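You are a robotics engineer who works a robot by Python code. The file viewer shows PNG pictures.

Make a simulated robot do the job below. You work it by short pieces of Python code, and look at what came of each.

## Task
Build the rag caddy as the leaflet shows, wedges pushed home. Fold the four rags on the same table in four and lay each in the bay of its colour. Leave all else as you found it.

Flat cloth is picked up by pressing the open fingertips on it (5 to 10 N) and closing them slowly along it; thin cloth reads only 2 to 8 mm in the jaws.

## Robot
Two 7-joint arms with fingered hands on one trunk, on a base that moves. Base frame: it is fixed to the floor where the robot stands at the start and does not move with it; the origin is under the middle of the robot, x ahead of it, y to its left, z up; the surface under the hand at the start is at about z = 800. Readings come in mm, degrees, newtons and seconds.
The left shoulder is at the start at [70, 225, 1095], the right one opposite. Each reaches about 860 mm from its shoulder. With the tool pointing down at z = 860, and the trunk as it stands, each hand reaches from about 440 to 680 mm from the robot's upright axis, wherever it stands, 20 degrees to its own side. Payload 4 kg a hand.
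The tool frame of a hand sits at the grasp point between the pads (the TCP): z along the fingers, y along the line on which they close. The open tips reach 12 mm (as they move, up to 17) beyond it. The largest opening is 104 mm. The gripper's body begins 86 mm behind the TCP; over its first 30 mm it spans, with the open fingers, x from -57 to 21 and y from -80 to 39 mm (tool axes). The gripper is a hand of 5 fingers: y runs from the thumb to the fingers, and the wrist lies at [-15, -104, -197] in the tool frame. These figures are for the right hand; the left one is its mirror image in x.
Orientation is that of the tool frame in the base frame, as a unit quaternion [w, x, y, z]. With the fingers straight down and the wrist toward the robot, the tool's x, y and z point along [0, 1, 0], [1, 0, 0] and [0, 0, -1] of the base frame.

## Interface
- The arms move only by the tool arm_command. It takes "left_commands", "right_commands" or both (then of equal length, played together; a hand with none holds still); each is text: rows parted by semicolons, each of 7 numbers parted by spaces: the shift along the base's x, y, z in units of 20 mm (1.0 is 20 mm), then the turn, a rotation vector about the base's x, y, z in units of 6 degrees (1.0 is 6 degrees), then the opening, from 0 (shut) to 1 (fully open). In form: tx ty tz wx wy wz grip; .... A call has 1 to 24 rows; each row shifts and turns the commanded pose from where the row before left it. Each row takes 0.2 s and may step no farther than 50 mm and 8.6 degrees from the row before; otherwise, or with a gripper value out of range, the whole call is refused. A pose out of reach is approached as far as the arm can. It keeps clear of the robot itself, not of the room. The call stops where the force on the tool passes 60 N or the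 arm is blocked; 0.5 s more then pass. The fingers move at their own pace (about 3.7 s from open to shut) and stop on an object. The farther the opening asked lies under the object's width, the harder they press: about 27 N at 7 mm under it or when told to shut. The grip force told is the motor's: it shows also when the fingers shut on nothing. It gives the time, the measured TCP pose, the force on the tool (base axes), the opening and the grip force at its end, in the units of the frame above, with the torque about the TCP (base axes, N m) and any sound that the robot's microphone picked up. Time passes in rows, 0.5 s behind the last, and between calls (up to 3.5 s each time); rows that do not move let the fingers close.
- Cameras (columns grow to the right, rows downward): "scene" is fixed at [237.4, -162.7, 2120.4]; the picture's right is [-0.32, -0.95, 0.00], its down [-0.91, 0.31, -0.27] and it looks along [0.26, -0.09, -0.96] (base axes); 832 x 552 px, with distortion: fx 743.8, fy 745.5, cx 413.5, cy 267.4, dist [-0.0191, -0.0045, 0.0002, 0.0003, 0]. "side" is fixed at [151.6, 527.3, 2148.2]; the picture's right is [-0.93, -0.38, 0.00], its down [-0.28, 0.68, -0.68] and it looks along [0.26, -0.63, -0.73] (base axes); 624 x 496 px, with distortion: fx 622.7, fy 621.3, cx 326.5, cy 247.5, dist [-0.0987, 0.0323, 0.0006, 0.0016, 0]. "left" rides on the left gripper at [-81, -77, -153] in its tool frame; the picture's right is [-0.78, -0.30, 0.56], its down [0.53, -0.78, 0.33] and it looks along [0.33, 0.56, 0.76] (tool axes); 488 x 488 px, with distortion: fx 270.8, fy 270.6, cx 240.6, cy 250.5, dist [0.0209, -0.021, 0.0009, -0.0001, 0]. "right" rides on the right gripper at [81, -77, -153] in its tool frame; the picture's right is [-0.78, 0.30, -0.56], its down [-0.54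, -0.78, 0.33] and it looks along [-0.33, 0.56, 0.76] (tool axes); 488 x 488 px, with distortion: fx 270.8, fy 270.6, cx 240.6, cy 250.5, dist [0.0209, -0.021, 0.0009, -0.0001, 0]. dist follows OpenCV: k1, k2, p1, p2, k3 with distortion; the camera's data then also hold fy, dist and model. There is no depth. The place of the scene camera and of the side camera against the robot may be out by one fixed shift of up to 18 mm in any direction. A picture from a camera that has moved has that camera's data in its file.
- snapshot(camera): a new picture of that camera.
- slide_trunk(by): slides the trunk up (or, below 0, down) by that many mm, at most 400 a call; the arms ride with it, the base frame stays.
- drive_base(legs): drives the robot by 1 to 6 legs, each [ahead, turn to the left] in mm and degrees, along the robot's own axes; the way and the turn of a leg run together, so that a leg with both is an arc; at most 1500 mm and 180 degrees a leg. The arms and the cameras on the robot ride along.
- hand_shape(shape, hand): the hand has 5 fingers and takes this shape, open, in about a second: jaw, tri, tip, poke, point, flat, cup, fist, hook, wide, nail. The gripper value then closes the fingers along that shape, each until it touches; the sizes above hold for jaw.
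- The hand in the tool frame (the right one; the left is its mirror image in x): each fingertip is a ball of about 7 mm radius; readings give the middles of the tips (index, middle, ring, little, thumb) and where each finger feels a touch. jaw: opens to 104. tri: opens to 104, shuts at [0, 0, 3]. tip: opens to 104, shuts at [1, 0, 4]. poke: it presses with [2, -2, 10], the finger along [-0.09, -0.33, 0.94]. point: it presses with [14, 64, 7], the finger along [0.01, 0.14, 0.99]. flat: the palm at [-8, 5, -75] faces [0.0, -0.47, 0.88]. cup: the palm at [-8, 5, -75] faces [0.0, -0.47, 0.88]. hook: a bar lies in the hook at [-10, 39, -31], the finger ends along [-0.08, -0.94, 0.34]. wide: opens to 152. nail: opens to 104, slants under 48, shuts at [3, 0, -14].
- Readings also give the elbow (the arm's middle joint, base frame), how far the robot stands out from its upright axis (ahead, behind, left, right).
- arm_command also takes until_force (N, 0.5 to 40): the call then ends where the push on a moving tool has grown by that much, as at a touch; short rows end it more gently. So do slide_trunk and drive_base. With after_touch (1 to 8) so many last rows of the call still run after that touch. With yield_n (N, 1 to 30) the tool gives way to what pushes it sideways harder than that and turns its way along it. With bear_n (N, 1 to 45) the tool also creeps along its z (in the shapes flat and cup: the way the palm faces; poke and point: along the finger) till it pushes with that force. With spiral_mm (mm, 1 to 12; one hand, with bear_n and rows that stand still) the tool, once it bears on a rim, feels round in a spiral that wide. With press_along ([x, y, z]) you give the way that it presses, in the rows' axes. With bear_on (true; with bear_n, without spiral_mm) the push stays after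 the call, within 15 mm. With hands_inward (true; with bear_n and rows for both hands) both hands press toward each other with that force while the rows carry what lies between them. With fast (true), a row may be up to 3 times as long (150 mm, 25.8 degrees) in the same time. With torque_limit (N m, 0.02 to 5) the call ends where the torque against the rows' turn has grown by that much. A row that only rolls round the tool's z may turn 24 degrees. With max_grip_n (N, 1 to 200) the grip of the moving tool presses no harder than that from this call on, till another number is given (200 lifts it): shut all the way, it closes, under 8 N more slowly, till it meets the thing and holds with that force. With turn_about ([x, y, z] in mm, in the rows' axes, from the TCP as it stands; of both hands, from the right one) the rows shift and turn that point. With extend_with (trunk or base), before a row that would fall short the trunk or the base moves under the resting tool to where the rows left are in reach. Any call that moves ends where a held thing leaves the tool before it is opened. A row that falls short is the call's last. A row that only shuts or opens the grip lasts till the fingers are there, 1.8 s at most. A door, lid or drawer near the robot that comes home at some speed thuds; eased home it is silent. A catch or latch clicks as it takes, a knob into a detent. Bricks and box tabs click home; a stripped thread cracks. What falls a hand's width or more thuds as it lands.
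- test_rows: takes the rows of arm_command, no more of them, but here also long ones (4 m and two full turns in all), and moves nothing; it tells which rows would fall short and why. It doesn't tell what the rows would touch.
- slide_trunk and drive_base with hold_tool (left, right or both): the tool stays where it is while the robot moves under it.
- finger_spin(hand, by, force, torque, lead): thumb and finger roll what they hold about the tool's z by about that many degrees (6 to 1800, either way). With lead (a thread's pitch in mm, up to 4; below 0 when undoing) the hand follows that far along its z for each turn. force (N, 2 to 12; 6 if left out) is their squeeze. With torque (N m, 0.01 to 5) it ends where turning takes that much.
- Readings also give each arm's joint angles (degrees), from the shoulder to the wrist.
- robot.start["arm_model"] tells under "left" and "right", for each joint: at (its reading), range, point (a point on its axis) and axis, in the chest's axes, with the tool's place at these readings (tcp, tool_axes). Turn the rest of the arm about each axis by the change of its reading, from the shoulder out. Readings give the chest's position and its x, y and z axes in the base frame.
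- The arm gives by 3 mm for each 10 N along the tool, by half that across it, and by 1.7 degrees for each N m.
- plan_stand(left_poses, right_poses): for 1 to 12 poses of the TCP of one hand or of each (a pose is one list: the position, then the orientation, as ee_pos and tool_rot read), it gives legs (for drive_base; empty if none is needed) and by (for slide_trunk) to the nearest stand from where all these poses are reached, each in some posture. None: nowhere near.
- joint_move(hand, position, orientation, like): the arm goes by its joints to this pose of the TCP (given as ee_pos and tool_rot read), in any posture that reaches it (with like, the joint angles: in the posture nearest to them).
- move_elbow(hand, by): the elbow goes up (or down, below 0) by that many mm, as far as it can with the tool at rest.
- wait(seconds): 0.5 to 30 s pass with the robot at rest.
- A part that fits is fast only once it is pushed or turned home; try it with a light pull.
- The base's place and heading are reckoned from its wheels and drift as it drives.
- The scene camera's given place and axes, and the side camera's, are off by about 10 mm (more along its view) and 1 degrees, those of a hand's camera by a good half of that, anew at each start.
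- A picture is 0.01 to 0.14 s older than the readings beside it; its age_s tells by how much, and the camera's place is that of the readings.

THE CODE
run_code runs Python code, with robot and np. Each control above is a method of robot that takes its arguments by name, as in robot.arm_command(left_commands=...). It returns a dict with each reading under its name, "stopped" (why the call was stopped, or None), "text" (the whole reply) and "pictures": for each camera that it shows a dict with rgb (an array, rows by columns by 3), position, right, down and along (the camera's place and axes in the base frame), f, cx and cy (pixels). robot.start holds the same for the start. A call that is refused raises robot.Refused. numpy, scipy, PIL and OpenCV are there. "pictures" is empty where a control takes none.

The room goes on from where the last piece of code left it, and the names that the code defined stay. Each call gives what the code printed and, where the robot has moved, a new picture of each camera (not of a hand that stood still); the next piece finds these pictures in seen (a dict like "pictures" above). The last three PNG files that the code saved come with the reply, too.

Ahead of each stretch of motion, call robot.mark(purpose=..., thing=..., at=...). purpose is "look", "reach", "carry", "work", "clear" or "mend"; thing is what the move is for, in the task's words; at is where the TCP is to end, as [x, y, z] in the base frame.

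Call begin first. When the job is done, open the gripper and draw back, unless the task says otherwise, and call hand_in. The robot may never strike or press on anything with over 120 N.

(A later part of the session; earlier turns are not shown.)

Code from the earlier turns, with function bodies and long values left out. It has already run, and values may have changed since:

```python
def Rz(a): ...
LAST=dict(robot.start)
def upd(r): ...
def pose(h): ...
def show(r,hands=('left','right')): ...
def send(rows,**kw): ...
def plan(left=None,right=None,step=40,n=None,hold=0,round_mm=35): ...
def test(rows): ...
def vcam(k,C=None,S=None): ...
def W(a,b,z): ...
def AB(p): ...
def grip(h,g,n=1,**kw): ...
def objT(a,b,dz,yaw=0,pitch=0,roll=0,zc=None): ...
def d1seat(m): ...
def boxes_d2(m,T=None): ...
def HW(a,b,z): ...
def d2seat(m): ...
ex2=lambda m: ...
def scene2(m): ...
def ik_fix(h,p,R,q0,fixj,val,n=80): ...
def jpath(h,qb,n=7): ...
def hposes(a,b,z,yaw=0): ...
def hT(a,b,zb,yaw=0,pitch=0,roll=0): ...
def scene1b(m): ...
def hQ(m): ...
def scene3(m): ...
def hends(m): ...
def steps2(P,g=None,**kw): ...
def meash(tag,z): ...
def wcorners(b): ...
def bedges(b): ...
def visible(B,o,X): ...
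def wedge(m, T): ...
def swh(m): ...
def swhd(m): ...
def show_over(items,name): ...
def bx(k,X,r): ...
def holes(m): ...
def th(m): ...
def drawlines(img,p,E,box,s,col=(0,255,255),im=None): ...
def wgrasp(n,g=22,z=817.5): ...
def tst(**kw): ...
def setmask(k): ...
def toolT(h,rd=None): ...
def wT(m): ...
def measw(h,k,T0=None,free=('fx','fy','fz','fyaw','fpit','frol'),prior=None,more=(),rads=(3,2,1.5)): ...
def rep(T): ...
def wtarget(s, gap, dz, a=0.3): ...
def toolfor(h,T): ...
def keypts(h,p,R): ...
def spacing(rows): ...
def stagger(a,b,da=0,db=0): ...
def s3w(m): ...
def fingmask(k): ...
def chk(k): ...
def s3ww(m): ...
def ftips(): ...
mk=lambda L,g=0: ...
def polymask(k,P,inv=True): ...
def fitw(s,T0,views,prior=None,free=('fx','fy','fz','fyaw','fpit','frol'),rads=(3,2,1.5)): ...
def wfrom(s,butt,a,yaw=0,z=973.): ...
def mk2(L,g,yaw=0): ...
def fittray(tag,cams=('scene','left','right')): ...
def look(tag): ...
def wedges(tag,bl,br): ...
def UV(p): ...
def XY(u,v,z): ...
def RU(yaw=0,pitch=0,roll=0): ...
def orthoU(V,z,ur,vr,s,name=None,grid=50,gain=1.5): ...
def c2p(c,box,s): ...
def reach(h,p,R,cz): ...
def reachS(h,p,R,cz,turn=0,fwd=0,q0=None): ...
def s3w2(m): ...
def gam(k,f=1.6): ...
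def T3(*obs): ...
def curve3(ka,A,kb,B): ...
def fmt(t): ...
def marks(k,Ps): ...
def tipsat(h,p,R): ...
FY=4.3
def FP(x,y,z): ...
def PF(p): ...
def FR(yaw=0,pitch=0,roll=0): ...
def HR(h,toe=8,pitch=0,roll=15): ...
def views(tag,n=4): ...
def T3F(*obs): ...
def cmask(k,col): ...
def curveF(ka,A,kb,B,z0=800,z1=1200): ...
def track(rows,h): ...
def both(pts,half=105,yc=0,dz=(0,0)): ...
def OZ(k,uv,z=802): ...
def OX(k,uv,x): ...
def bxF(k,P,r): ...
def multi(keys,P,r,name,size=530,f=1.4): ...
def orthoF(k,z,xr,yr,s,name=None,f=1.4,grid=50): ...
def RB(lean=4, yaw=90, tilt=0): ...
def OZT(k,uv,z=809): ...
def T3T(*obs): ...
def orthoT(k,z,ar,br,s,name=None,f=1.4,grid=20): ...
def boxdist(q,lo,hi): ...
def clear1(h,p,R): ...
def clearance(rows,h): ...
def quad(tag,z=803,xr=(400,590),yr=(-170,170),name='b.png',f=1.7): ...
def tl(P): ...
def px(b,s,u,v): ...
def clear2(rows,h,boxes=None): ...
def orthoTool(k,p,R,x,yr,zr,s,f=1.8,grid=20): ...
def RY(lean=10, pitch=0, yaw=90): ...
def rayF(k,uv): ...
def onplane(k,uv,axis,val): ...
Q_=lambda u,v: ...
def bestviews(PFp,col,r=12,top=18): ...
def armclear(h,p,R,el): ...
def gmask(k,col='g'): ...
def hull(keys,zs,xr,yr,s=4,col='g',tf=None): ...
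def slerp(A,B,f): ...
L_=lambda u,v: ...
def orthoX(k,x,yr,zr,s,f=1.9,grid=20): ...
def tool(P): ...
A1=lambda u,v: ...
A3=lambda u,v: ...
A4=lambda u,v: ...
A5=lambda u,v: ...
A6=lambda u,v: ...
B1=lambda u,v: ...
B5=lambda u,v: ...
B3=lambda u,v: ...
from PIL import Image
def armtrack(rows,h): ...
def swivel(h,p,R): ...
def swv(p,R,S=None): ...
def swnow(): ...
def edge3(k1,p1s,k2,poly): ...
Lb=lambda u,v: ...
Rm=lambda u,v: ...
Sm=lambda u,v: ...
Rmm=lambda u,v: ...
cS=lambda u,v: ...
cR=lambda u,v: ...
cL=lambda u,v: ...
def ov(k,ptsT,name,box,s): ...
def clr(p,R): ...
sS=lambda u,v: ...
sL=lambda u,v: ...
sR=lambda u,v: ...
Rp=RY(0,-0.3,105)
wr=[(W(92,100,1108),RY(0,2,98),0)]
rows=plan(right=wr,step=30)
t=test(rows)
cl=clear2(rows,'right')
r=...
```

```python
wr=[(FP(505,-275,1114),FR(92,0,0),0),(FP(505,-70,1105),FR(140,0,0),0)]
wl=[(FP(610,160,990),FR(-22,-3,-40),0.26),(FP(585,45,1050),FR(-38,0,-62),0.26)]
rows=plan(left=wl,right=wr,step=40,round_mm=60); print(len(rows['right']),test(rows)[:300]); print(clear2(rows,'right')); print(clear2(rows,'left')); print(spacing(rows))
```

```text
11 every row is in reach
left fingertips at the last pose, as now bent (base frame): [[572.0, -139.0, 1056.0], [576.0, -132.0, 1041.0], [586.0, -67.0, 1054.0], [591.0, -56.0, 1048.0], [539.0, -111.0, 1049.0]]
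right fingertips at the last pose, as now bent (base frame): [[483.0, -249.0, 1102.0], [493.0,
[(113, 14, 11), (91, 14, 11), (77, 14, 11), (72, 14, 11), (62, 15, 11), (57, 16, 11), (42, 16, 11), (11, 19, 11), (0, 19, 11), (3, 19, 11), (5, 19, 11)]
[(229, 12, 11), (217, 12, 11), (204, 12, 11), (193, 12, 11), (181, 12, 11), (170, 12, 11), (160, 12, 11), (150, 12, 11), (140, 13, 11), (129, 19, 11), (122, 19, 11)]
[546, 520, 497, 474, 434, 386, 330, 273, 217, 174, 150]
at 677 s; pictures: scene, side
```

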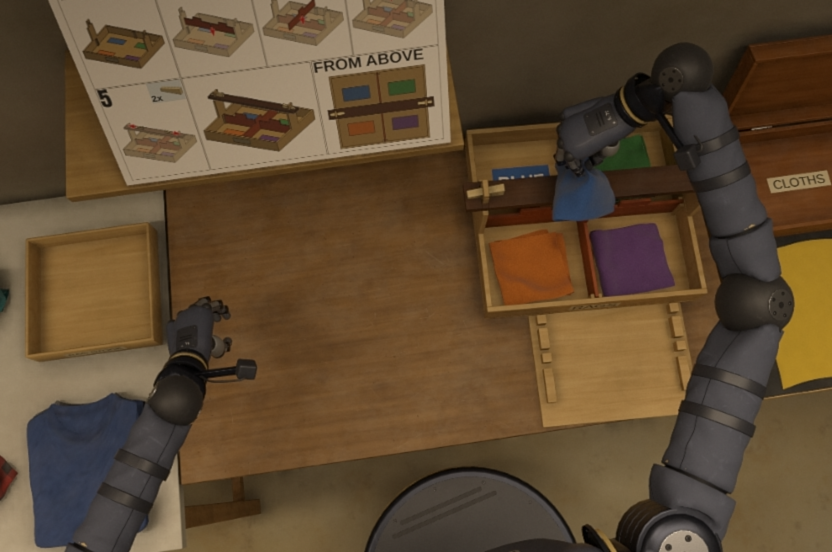

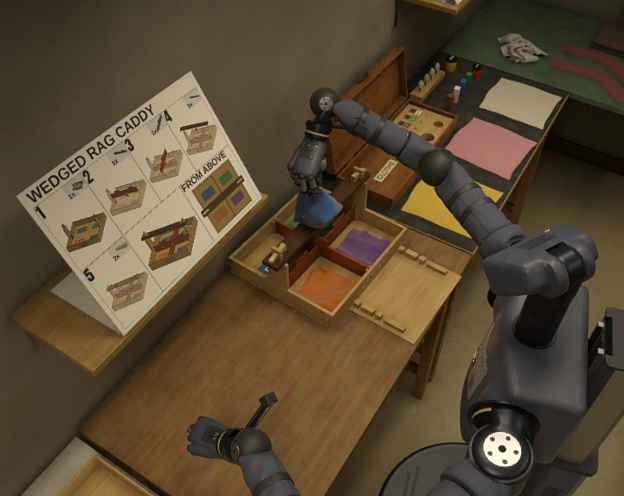

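```python
wr=[(FP(500,-275,1116),FR(92,0,-6),0),(FP(505,-60,1105),FR(140,0,-20),0)]
wl=[(FP(610,170,990),FR(-22,-3,-40),0.26),(FP(588,55,1050),FR(-38,0,-62),0.26)]
rows=plan(left=wl,right=wr,step=40,round_mm=60); t=test(rows); cl=clear2(rows,'right'); print(len(rows['right']),t[:200]); print(cl); print(spacing(rows))
robot.mark(purpose="mend",thing="blue rag, take a corner with the left hand",at=[float(x) for x in np.round(wr[-1][0])])
if t.startswith('every') and min(cl)[0]>20:
    r=send(rows); show(r)
    views('s203',2)
```

```text
12 every row is in reach
left fingertips at the last pose, as now bent (base frame): [[574.0, -129.0, 1056.0], [579.0, -122.0, 1041.0], [588.0, -57.0, 1054.0], [593.0, -46.0, 1048.0], [541.0, -101.0, 104
[(114, 14, 11), (95, 14, 11), (85, 14, 11), (84, 14, 11), (85, 14, 11), (80, 15, 11), (75, 16, 11), (68, 16, 11), (57, 19, 11), (41, 19, 11), (34, 19, 11), (34, 19, 11)]
[549, 526, 506, 486, 459, 418, 370, 318, 265, 214, 173, 152]
t 679.7 stopped: None
  left [560.7, -110.1, 1051.0] ypr [-33.6   0.  -62. ] F [-4.3, -1.9, 0.4] M [0.12, 0.09, 0.77] w 28.4 gf 0.0 q [ 79.  36. -74.  69. 139. -62.   3.] el [290.0, 221.0, 1100.0]
  right [486.3, -231.5, 1105.4] ypr [144.2   0.1 -20.2] F [-1.1, -2.3, 0.8] M [0.3, -0.24, -0.27] w 0.0 gf 26.8 q [ 91.  30. -64.  82. 123. -94. -85.] el [366.0, -555.0, 1158.0]
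  > left joints allow a turn about the tool's z of: [60.0, -110.0]
  > right joints allow a turn about the tool's z of: [280.0, -100.0]
  > stops so far: 1, the hardest at 83 N
at 681 s; pictures: scene, right, left, side
```

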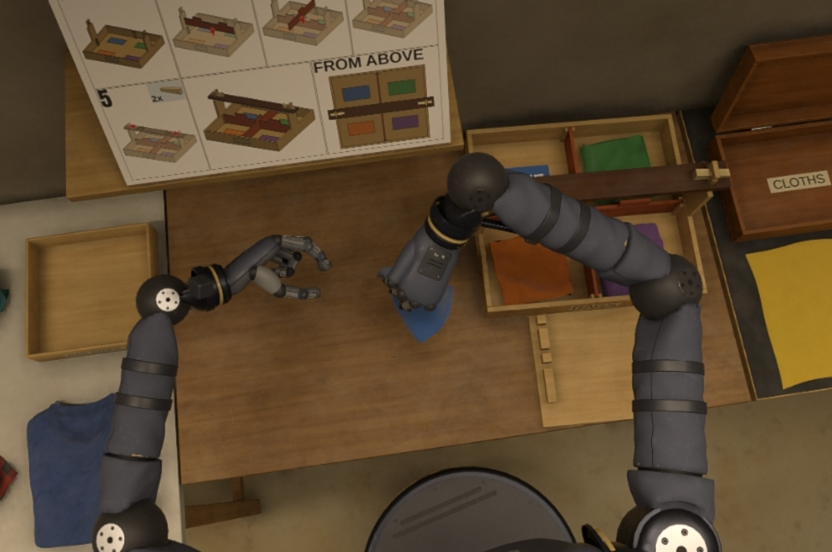

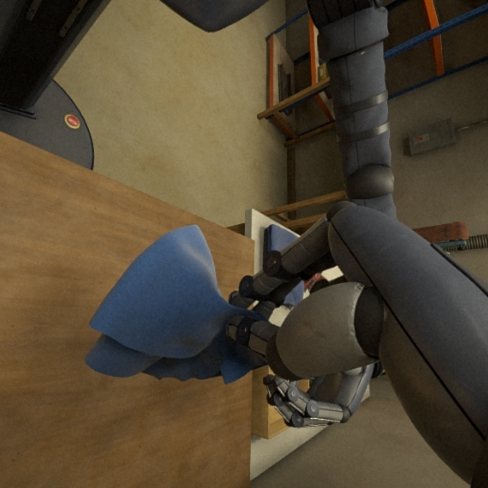

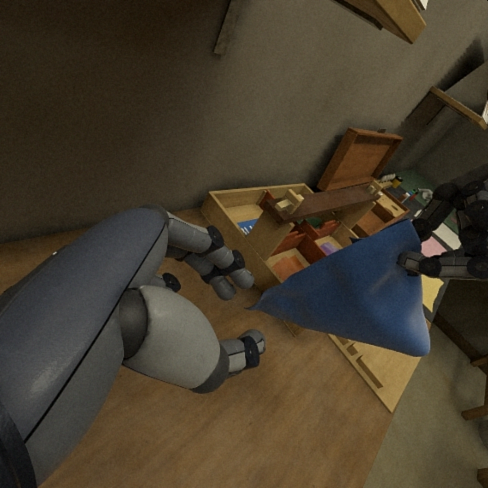

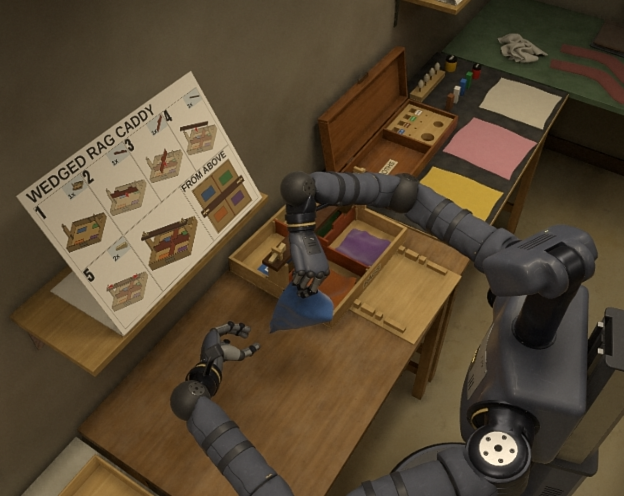

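```python
views('s204',5)
multi(['s204_scene','s204_side','s204_right','s204_left'],[515,-45,1060],90,'a.png',size=790,f=2.2)
```

```text
s204_scene (337, 232, 458, 353) 6.53
s204_side (255, 266, 337, 348) 9.63
s204_right (111, 210, 325, 425) 3.69
s204_left (270, 200, 453, 383) 4.32
at 681 s; pictures: a.png
```

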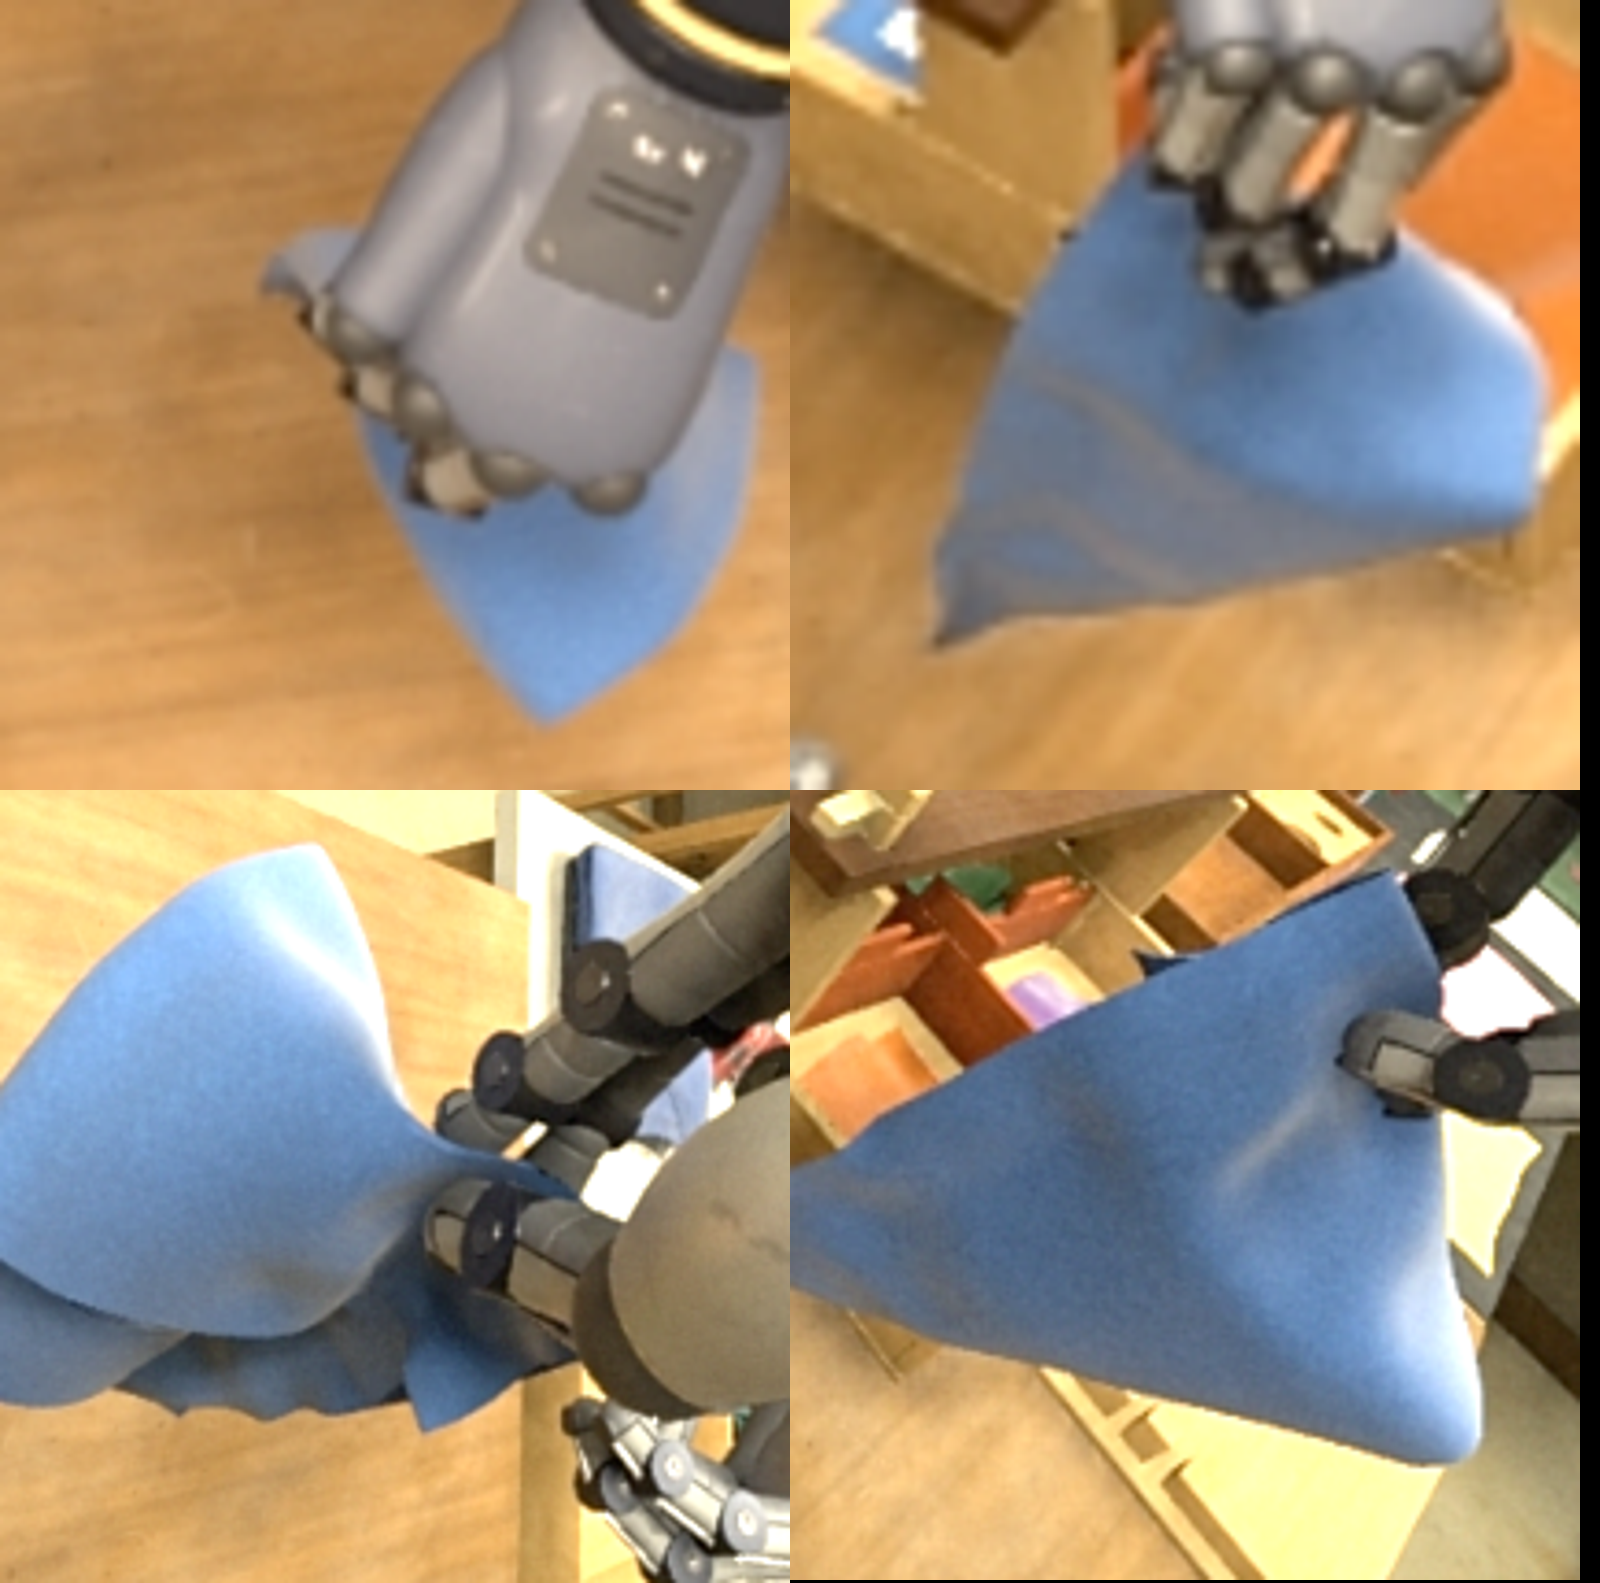

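```python
C4,e=T3F(('s204_side',(255+(930-790)/9.63-.45,266+655/9.63-.45)),('s204_left',(248.5,308.5)),('s204_scene',(337+263/6.53-.42,232+295/6.53-.42))); print(C4,e)
multi(['s204_scene','s204_side','s204_right','s204_left'],C4+[-5,-8,18],45,'a.png',size=790,f=2.4)
for k in ['s204_left','s204_right','s204_scene']: print(k,PF(vcam(k)['position']).round())
```

```text
[579.2 -30.1 957.4] [2.5, 2.3, 0.6]
s204_scene (353, 246, 409, 302) 14.11
s204_side (252, 306, 291, 345) 20.26
s204_right (128, 334, 207, 413) 10.0
s204_left (221, 260, 302, 341) 9.75
s204_left [ 588.  174. 1192.]
s204_right [ 475. -208. 1214.]
s204_scene [ 256.   29. 2127.]
at 681 s; pictures: a.png
```

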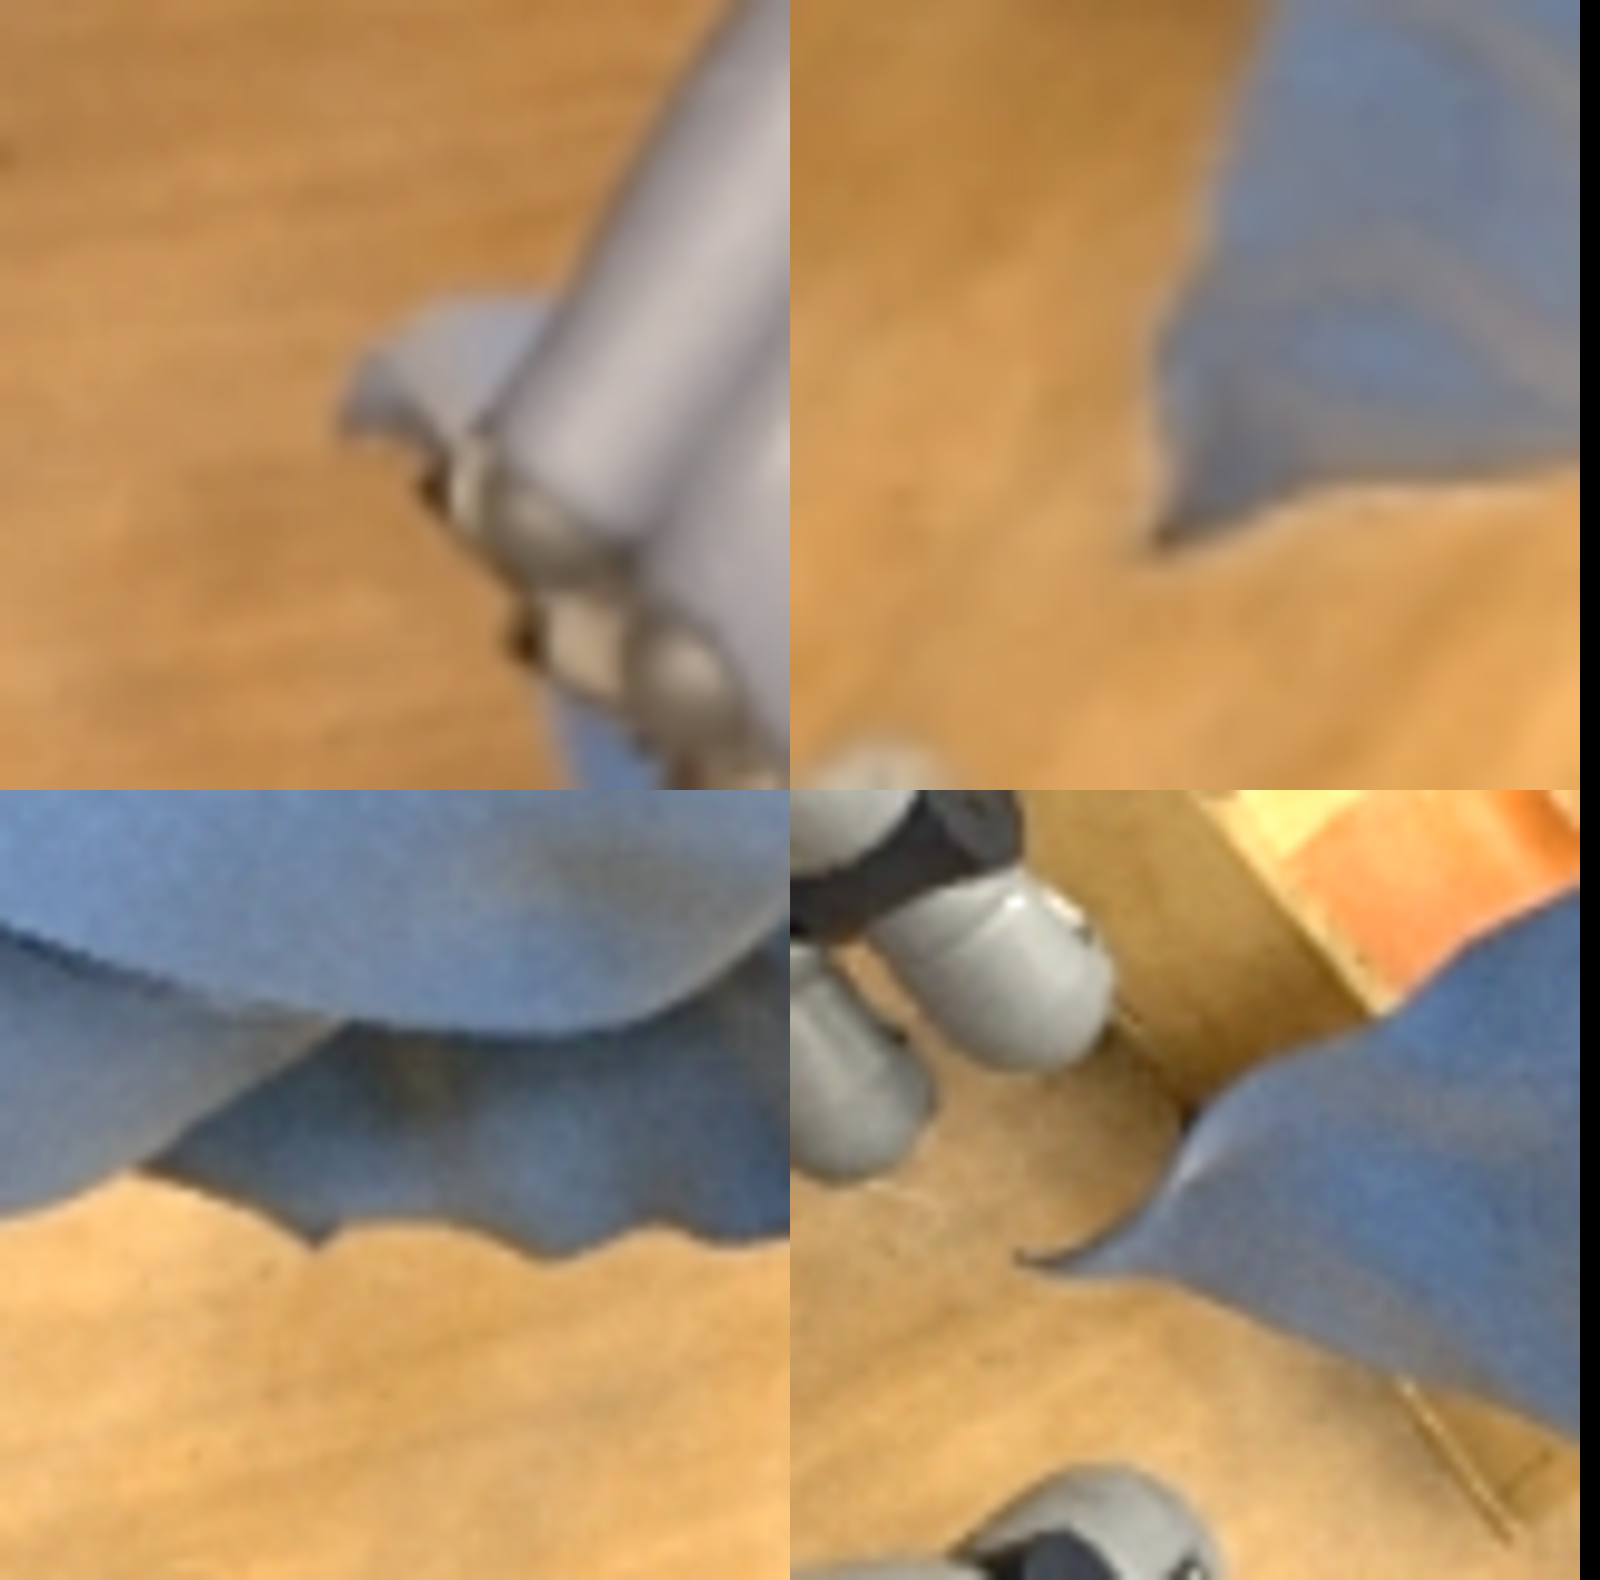

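```python
dR=lambda u,v:(128+u/10.0-.45,334+(v-790)/10.0-.45); dL=lambda u,v:(221+(u-790)/9.75-.45,260+(v-790)/9.75-.45); dS=lambda u,v:(252+(u-790)/20.26-.48,306+v/20.26-.48); dC=lambda u,v:(353+u/14.11-.46,246+v/14.11-.46)
print('tip',T3F(('s204_right',dR(318,1250)),('s204_left',dL(1012,1255))),T3F(('s204_right',dR(318,1250)),('s204_side',dS(1148,562))),T3F(('s204_right',dR(318,1250)),('s204_scene',dC(338,440))))
e1L=[dL(*q) for q in [(1012,1255),(1080,1252),(1140,1220),(1195,1125),(1260,1070),(1385,1015),(1470,940),(1580,882)]]
e2L=[dL(*q) for q in [(1012,1257),(1080,1275),(1160,1280),(1300,1335),(1450,1390),(1580,1440)]]
for o in edge3('s204_right',[dR(*q) for q in [(350,1228),(400,1222),(450,1222),(500,1240),(550,1262),(650,1222),(730,1245)]],'s204_left',e1L): print('e1',o)
for o in edge3('s204_right',[dR(*q) for q in [(290,1230),(260,1212),(200,1188),(135,1168)]],'s204_left',e2L): print('e2',o)
e1S=[dS(*q) for q in [(1148,562),(1165,490),(1150,360),(1200,260),(1230,130),(1265,0)]]; e2S=[dS(*q) for q in [(1148,562),(1230,530),(1330,485),(1450,480),(1580,462)]]
for o in edge3('s204_right',[dR(*q) for q in [(350,1228),(400,1222),(450,1222),(500,1240),(550,1262),(650,1222)]],'s204_side',e1S): print('e1 s',o)
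for o in edge3('s204_right',[dR(*q) for q in [(290,1230),(260,1212),(200,1188),(135,1168)]],'s204_side',e2S): print('e2 s',o)
```

```text
tip (array([584.9, -33.1, 952.9]), [0.2, 0.2]) (array([582.9, -32.4, 951.5]), [2.3, 2.3]) (array([583.6, -30.8, 949.5]), [2.4, 2.4])
e1 (array([581.8, -32.7, 958.4]), [0.0, 0.0], array([247.4, 307.1]))
e1 (array([582.1, -29.1, 962.1]), [0.0, 0.0], array([247.2, 307.1]))
e1 (array([583.2, -25.2, 965.3]), [0.0, 0.0], array([246. , 307.1]))
e1 (array([578.8, -33.6, 984.4]), [0.0, 0.0], array([260.7, 296.3]))
e1 (array([578.5, -35.8, 994.5]), [0.0, 0.0], array([266.5, 290.2]))
e1 (array([579.4, -23.7, 995.4]), [0.0, 0.0], array([261.1, 295.6]))
e1 (array([ 571.6,  -38.4, 1023.3]), [0.0, 0.0], array([287.3, 277.6]))
e2 (array([581.6, -35.8, 952.3]), [0.0, 0.0], array([246.4, 308.3]))
e2 (array([578.8, -38.5, 951.3]), [0.0, 0.0], array([249.1, 309. ]))
e2 (array([574.4, -43.9, 949.5]), [0.0, 0.0], array([253.4, 309.5]))
e2 (array([570.4, -49.7, 947.4]), [0.0, 0.0], array([257.4, 309.7]))
e1 s (array([579.6, -36.2, 963.6]), [0.0, 0.0], array([269.9, 328.8]))
e1 s (array([578.9, -34.3, 969.3]), [0.1, 0.1], array([269.9, 328.2]))
e1 s (array([578.4, -33.2, 976.2]), [0.0, 0.0], array([269.7, 326.8]))
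e1 s (array([578.7, -33.8, 984.7]), [0.0, 0.0], array([269.4, 324.4]))
e1 s (array([ 574.6,  -42.3, 1002.9]), [0.0, 0.0], array([272. , 317.2]))
e1 s (array([ 572.2,  -36.5, 1010.6]), [0.0, 0.0], array([272. , 317.5]))
e2 s (array([582.1, -33.6, 948.9]), [0.8, 0.8], array([269.2, 333.3]))
e2 s (array([580.5, -35.7, 947.1]), [0.0, 0.0], array([269.9, 333. ]))
e2 s (array([575.9, -41.6, 945.7]), [0.0, 0.0], array([272.7, 331.9]))
e2 s (array([571.7, -47.6, 943.9]), [0.0, 0.0], array([275.3, 330.8]))
at 681 s; pictures: none, as the robot has not moved
```

```python
Dp=np.array([583,-32,952.]); e_up=np.array([-0.13,-0.08,0.99]); e_lo=np.array([-0.55,-0.79,-0.27])
RL=FR(-35,0,-77); RLf=Rz(-FY)@RL
Pc=Dp+13*e_lo+17*e_up; tcp=Pc-4*RLf[:,2]; print(Pc,tcp)
for q in [Dp,[583.2,-25.2,965.3],[578.8,-33.6,984.4],[579.4,-23.7,995.4],[571,-49,946]]: print((RLf.T@(np.array(q)-tcp)).round(1))
wl=[(FP(*(tcp-50*RLf[:,2]+[0,0,4])),RL,0.27),(FP(*tcp),RL,0.27)]
rows=plan(left=wl,step=22,round_mm=24); t=test(rows); print(len(rows['left']),t[:60]); print(spacing(rows))
robot.mark(purpose="mend",thing="blue rag, take a corner with the left hand",at=FP(*tcp).round().tolist())
if t.startswith('every') and min(spacing(rows))>110:
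    r=send(rows); show(r,['left'])
    views('s205',2)
```

```text
[573.6 -43.6 965.3] [575.9 -40.4 966.2]
[16.3  1.  -7.5]
[  4.6  -2.7 -16. ]
[-16.1  -1.5 -11.2]
[-24.9  -6.7 -21.9]
[17.5  0.9 14.1]
8 every row is in reach
left fingertips at the last pose, as n
[151, 152, 156, 163, 167, 161, 158, 157]
t 682.7 stopped: None
  left [556.0, -207.1, 965.2] ypr [-30.8   0.  -76.9] F [-5.9, -1.2, -0.3] M [-0.11, 0.49, 1.12] w 28.4 gf 0.1 q [ 61.  25. -64.  67. 137. -52.   1.] el [293.0, 162.0, 1003.0]
  > left joints allow a turn about the tool's z of: [50.0, -110.0]
  > stops so far: 1, the hardest at 83 N
at 683 s; pictures: scene, left, side
```

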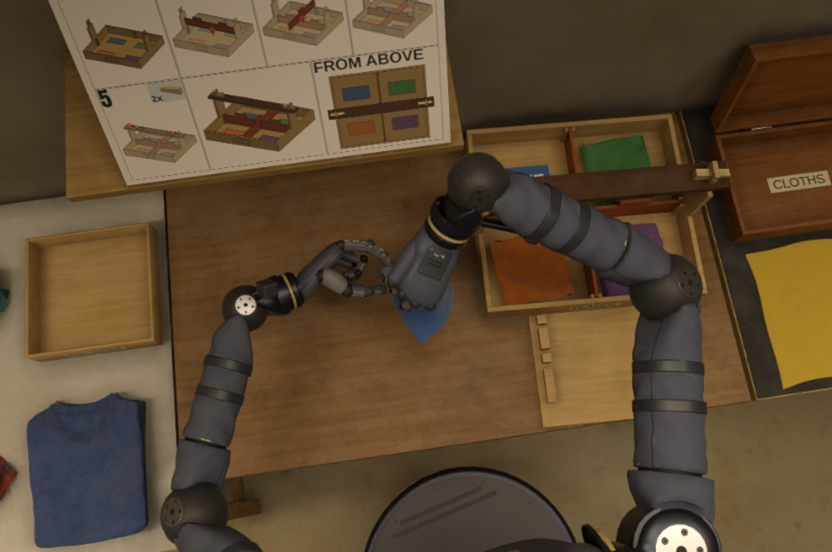

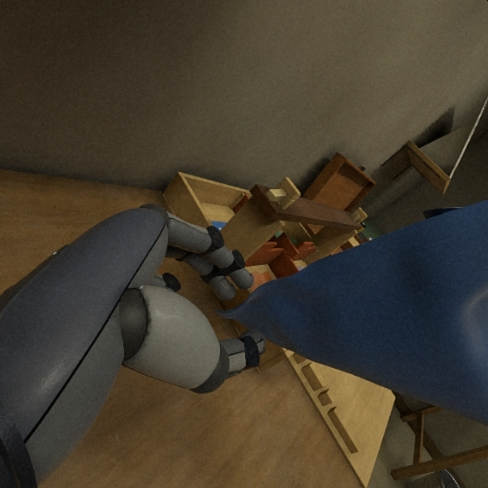

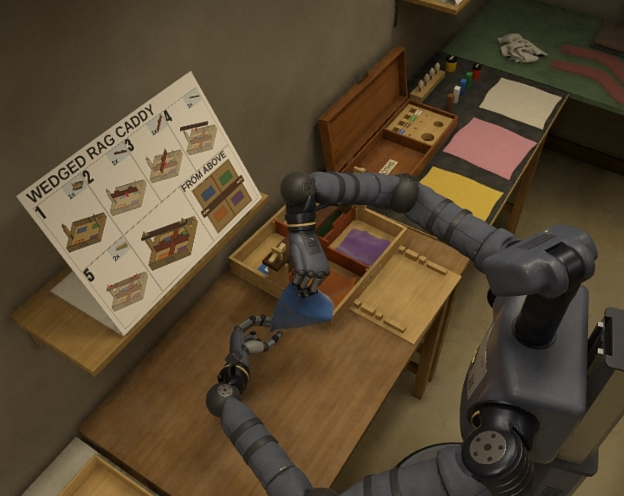

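```python
views('s206',4)
multi(['s206_scene','s206_side','s206_right','s206_left'],Pc,50,'a.png',size=790,f=2.3)
```

```text
s206_scene (354, 244, 415, 305) 12.95
s206_side (252, 305, 294, 347) 18.81
s206_right (113, 331, 200, 417) 9.08
s206_left (170, 237, 315, 383) 5.45
at 683 s; pictures: a.png
```

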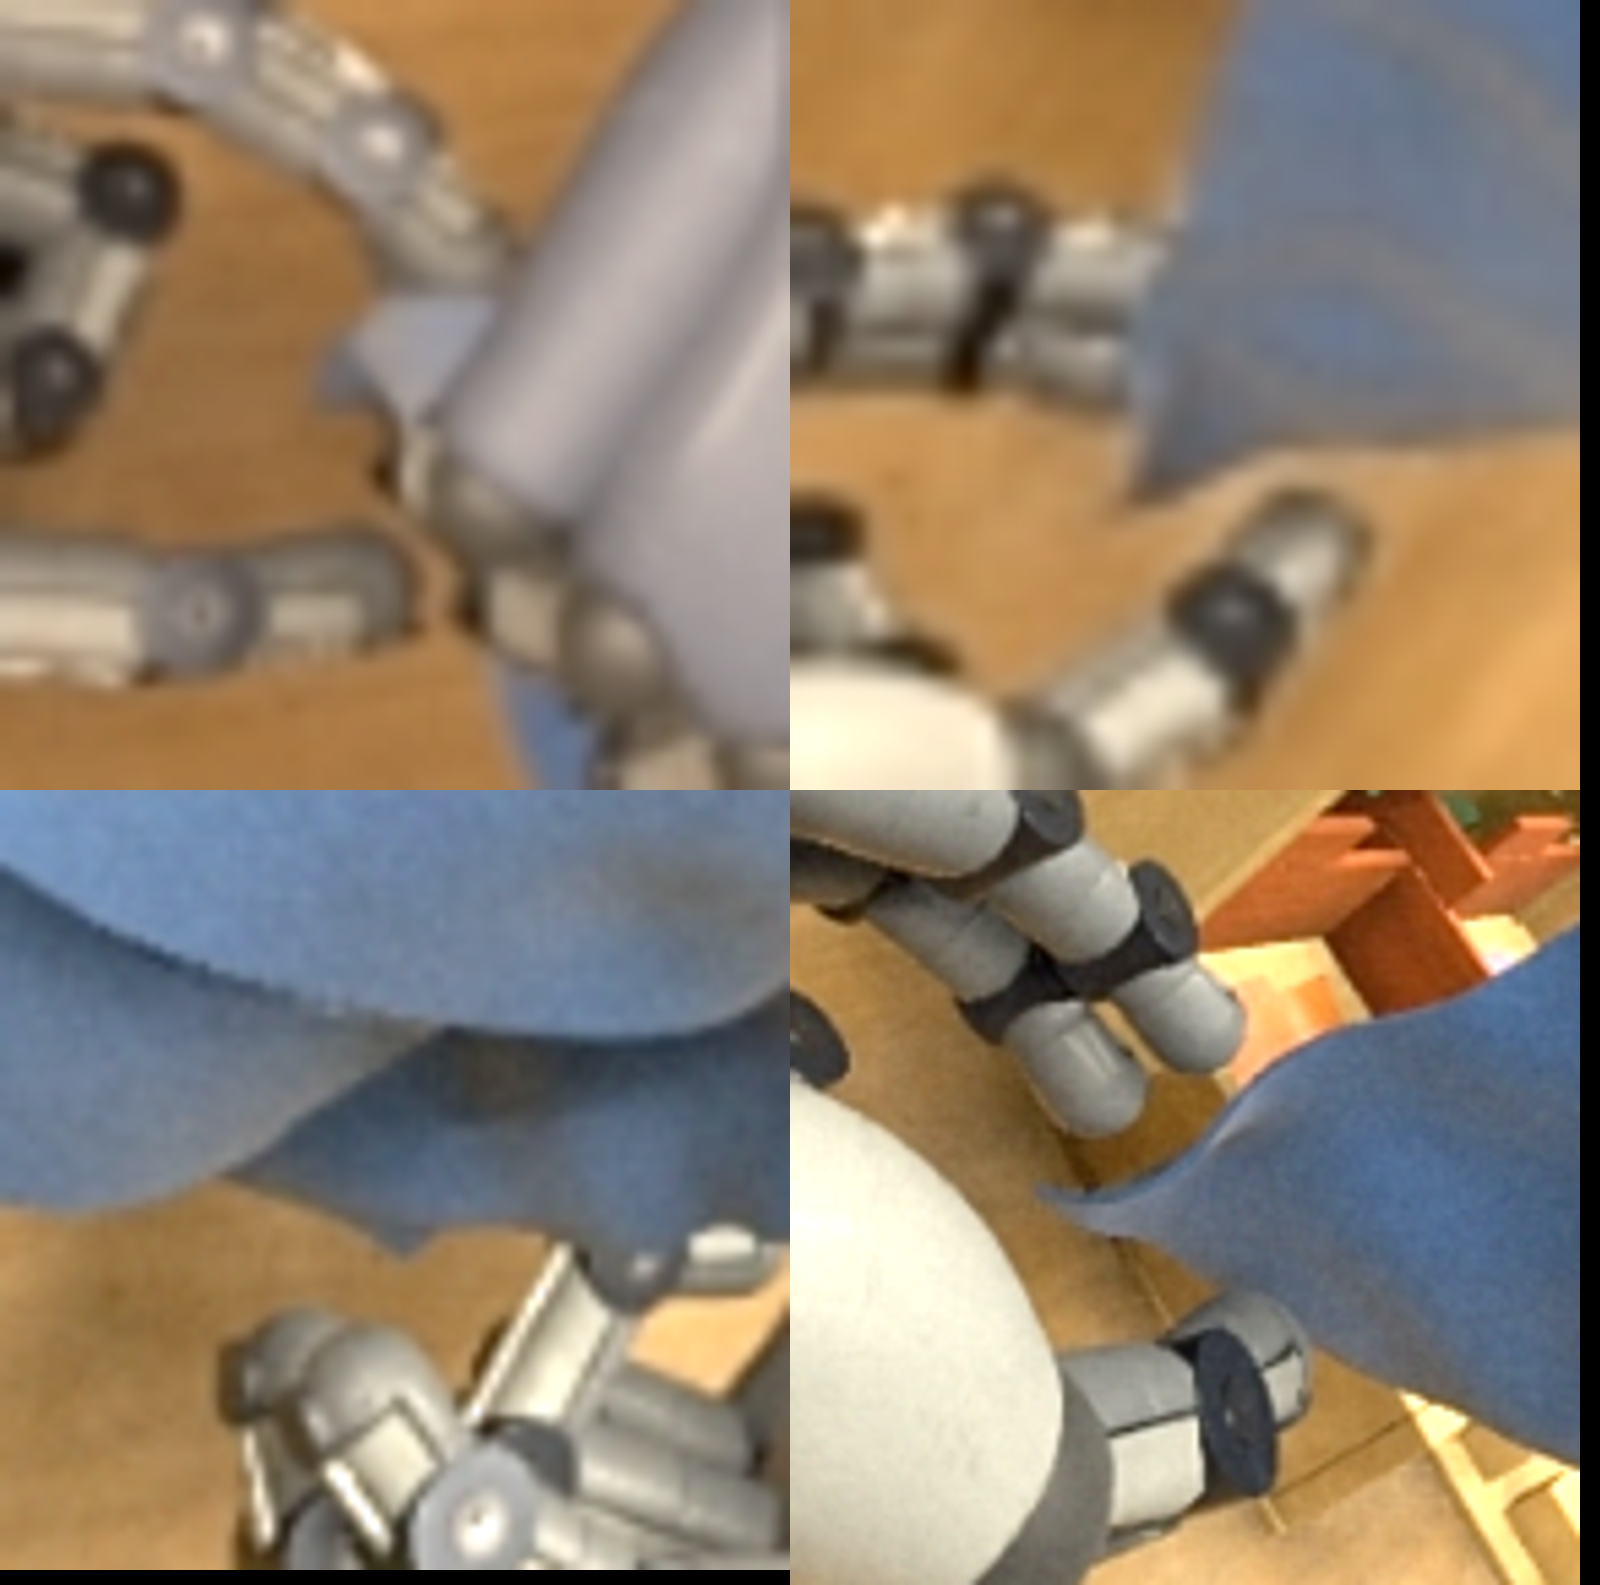

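```python
r=grip('left',0,2)
views('s207',4)
multi(['s207_scene','s207_side','s207_right','s207_left'],Pc,50,'a.png',size=790,f=2.3)
```

```text
t 685.1 stopped: None
  left [556.3, -206.9, 965.4] ypr [-30.8   0.  -76.9] F [-5.8, -1.1, -0.1] M [-0.08, 0.5, 1.12] w 0.0 gf 27.5 q [ 61.  25. -64.  66. 137. -52.   1.] el [293.0, 162.0, 1003.0]
  > left_mean force: [-5.71, -1.19, -0.06]
  > right_mean force: [-0.67, -1.87, 0.18]
  > left joints allow a turn about the tool's z of: [50.0, -110.0]
  > stops so far: 1, the hardest at 83 N
  tips [[-8.7, 1.0, 3.7], [9.3, 1.2, 5.1], [24.9, -5.3, -56.9], [36.8, -7.7, -62.8], [0.1, -10.9, 3.9]]
s207_scene (354, 244, 415, 305) 12.95
s207_side (252, 305, 294, 347) 18.81
s207_right (113, 331, 200, 417) 9.08
s207_left (170, 238, 315, 383) 5.45
at 686 s; pictures: scene, left, side, a.png
```

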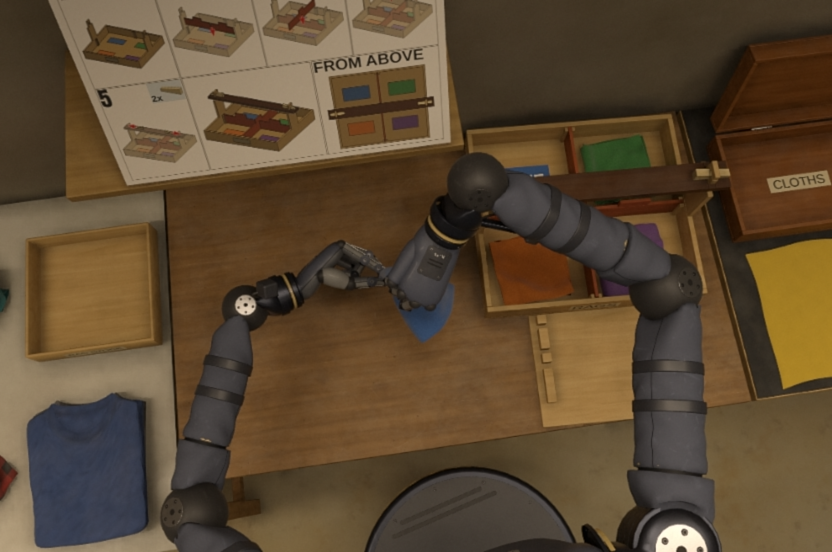

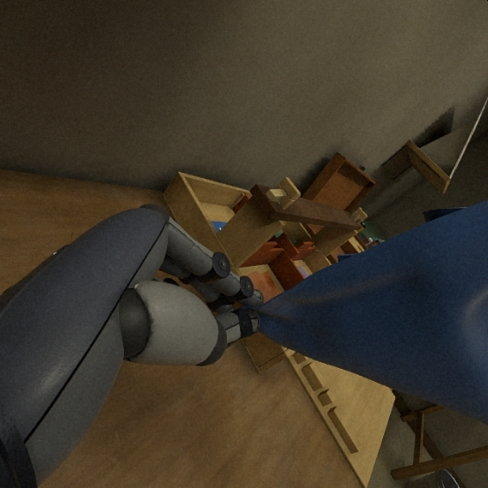

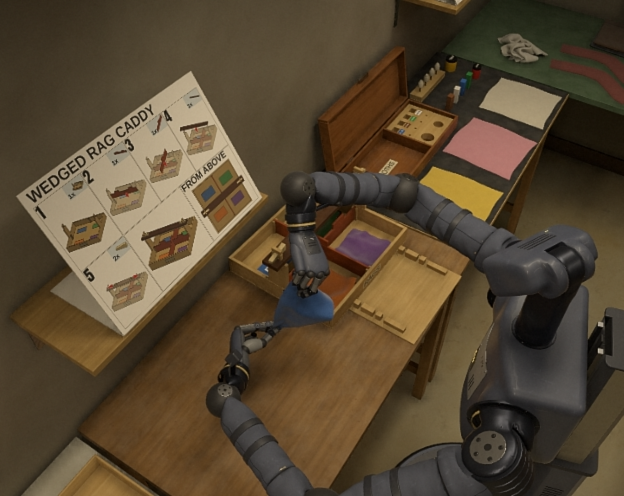

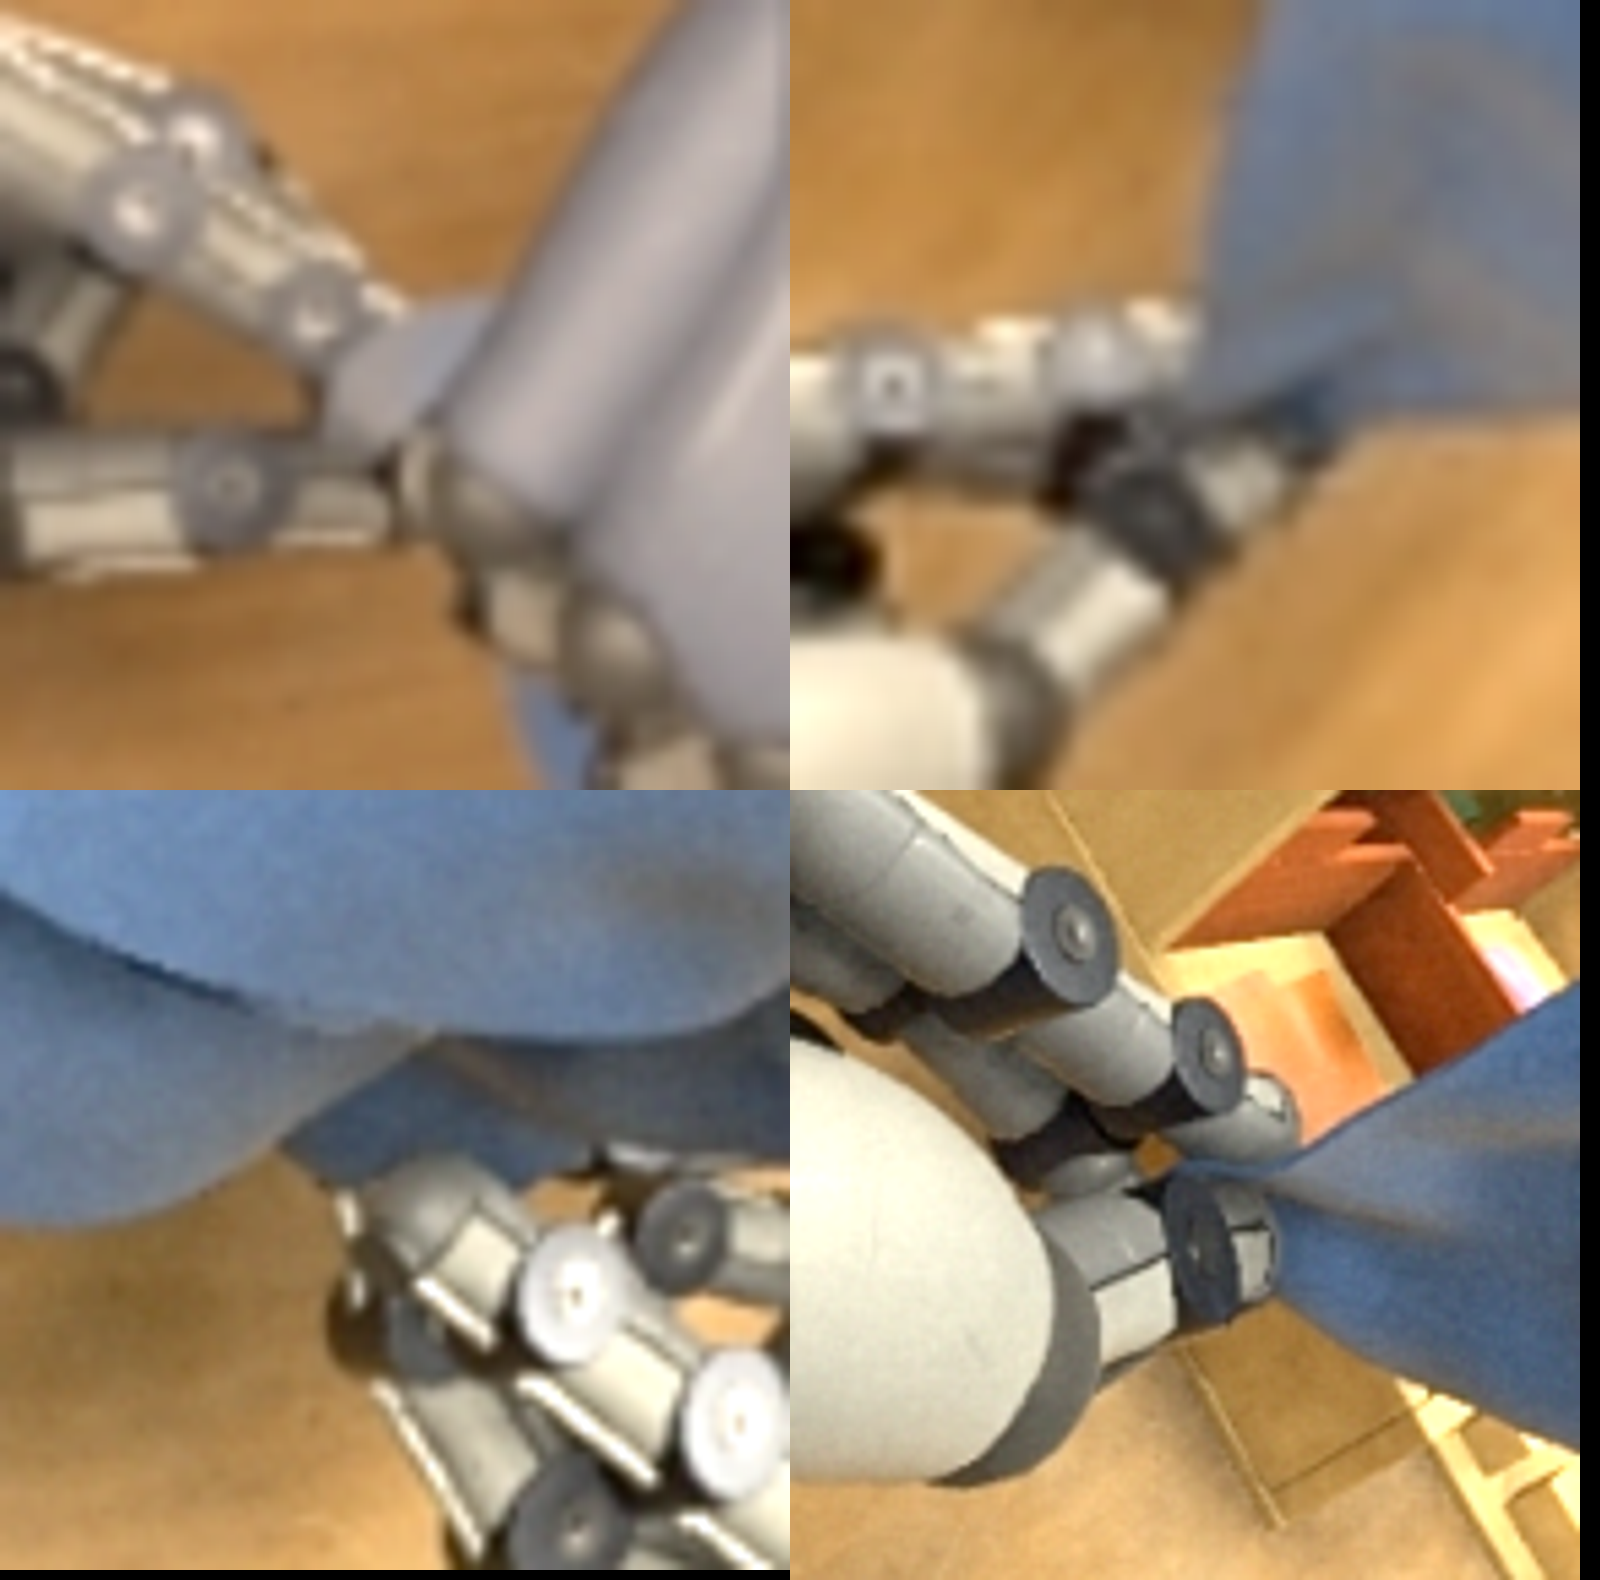

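```python
pl,Rl0=pose('left'); pr,Rr0=pose('right'); pl=PF(pl); pr=PF(pr)
L1_=np.array([570,80,1172.]); R1_=np.array([560,-50,1085.]); RL1=FR(-6,0,-12); RR1=FR(45,0,25)
m0=(pl+pr)/2; m1=(L1_+R1_)/2; d0=pl-pr; l0=np.linalg.norm(d0); d0/=l0; d1=L1_-R1_; l1=np.linalg.norm(d1); d1/=l1; om=np.arccos(d0@d1); print(l0,l1,np.degrees(om))
wl=[];wr=[]
for f in (0.25,0.5,0.75,1):
    m=m0+(m1-m0)*f; dd=(np.sin((1-f)*om)*d0+np.sin(f*om)*d1)/np.sin(om)*(l0+(l1-l0)*f)/2
    wl.append((FP(*(m+dd)),slerp(Rl0,RL1,f),0)); wr.append((FP(*(m-dd)),slerp(Rr0,RR1,f),0))
rows=plan(left=wl,right=wr,step=34,round_mm=10)
print(len(rows['left']),test(rows)[:100],spacing(rows),clear2(rows,'right'),min(clear2(rows,'left')))
print(np.round(np.linalg.norm(track(rows,'left')-track(rows,'right'),axis=1)))
```

```text
158.10433264145541 156.74501586972391 111.15312908496439
18 every row is in reach
left fingertips at the last pose, as now bent (base frame): [[544.0, -98.0, 11 [155, 153, 153, 155, 156, 153, 153, 154, 156, 153, 152, 153, 156, 153, 152, 153, 155, 156] [(34, 19, 11), (32, 19, 11), (32, 19, 11), (34, 19, 11), (35, 19, 11), (36, 19, 11), (37, 19, 11), (39, 19, 11), (40, 19, 11), (39, 19, 11), (39, 19, 11), (38, 19, 11), (37, 19, 11), (34, 19, 11), (31, 19, 11), (29, 19, 11), (27, 19, 11), (26, 19, 11)] (63, 11, 11)
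[156. 154. 154. 156. 156. 154. 153. 155. 157. 154. 153. 154. 157. 154. 152. 153. 155. 157.]
at 686 s; pictures: scene, side
```

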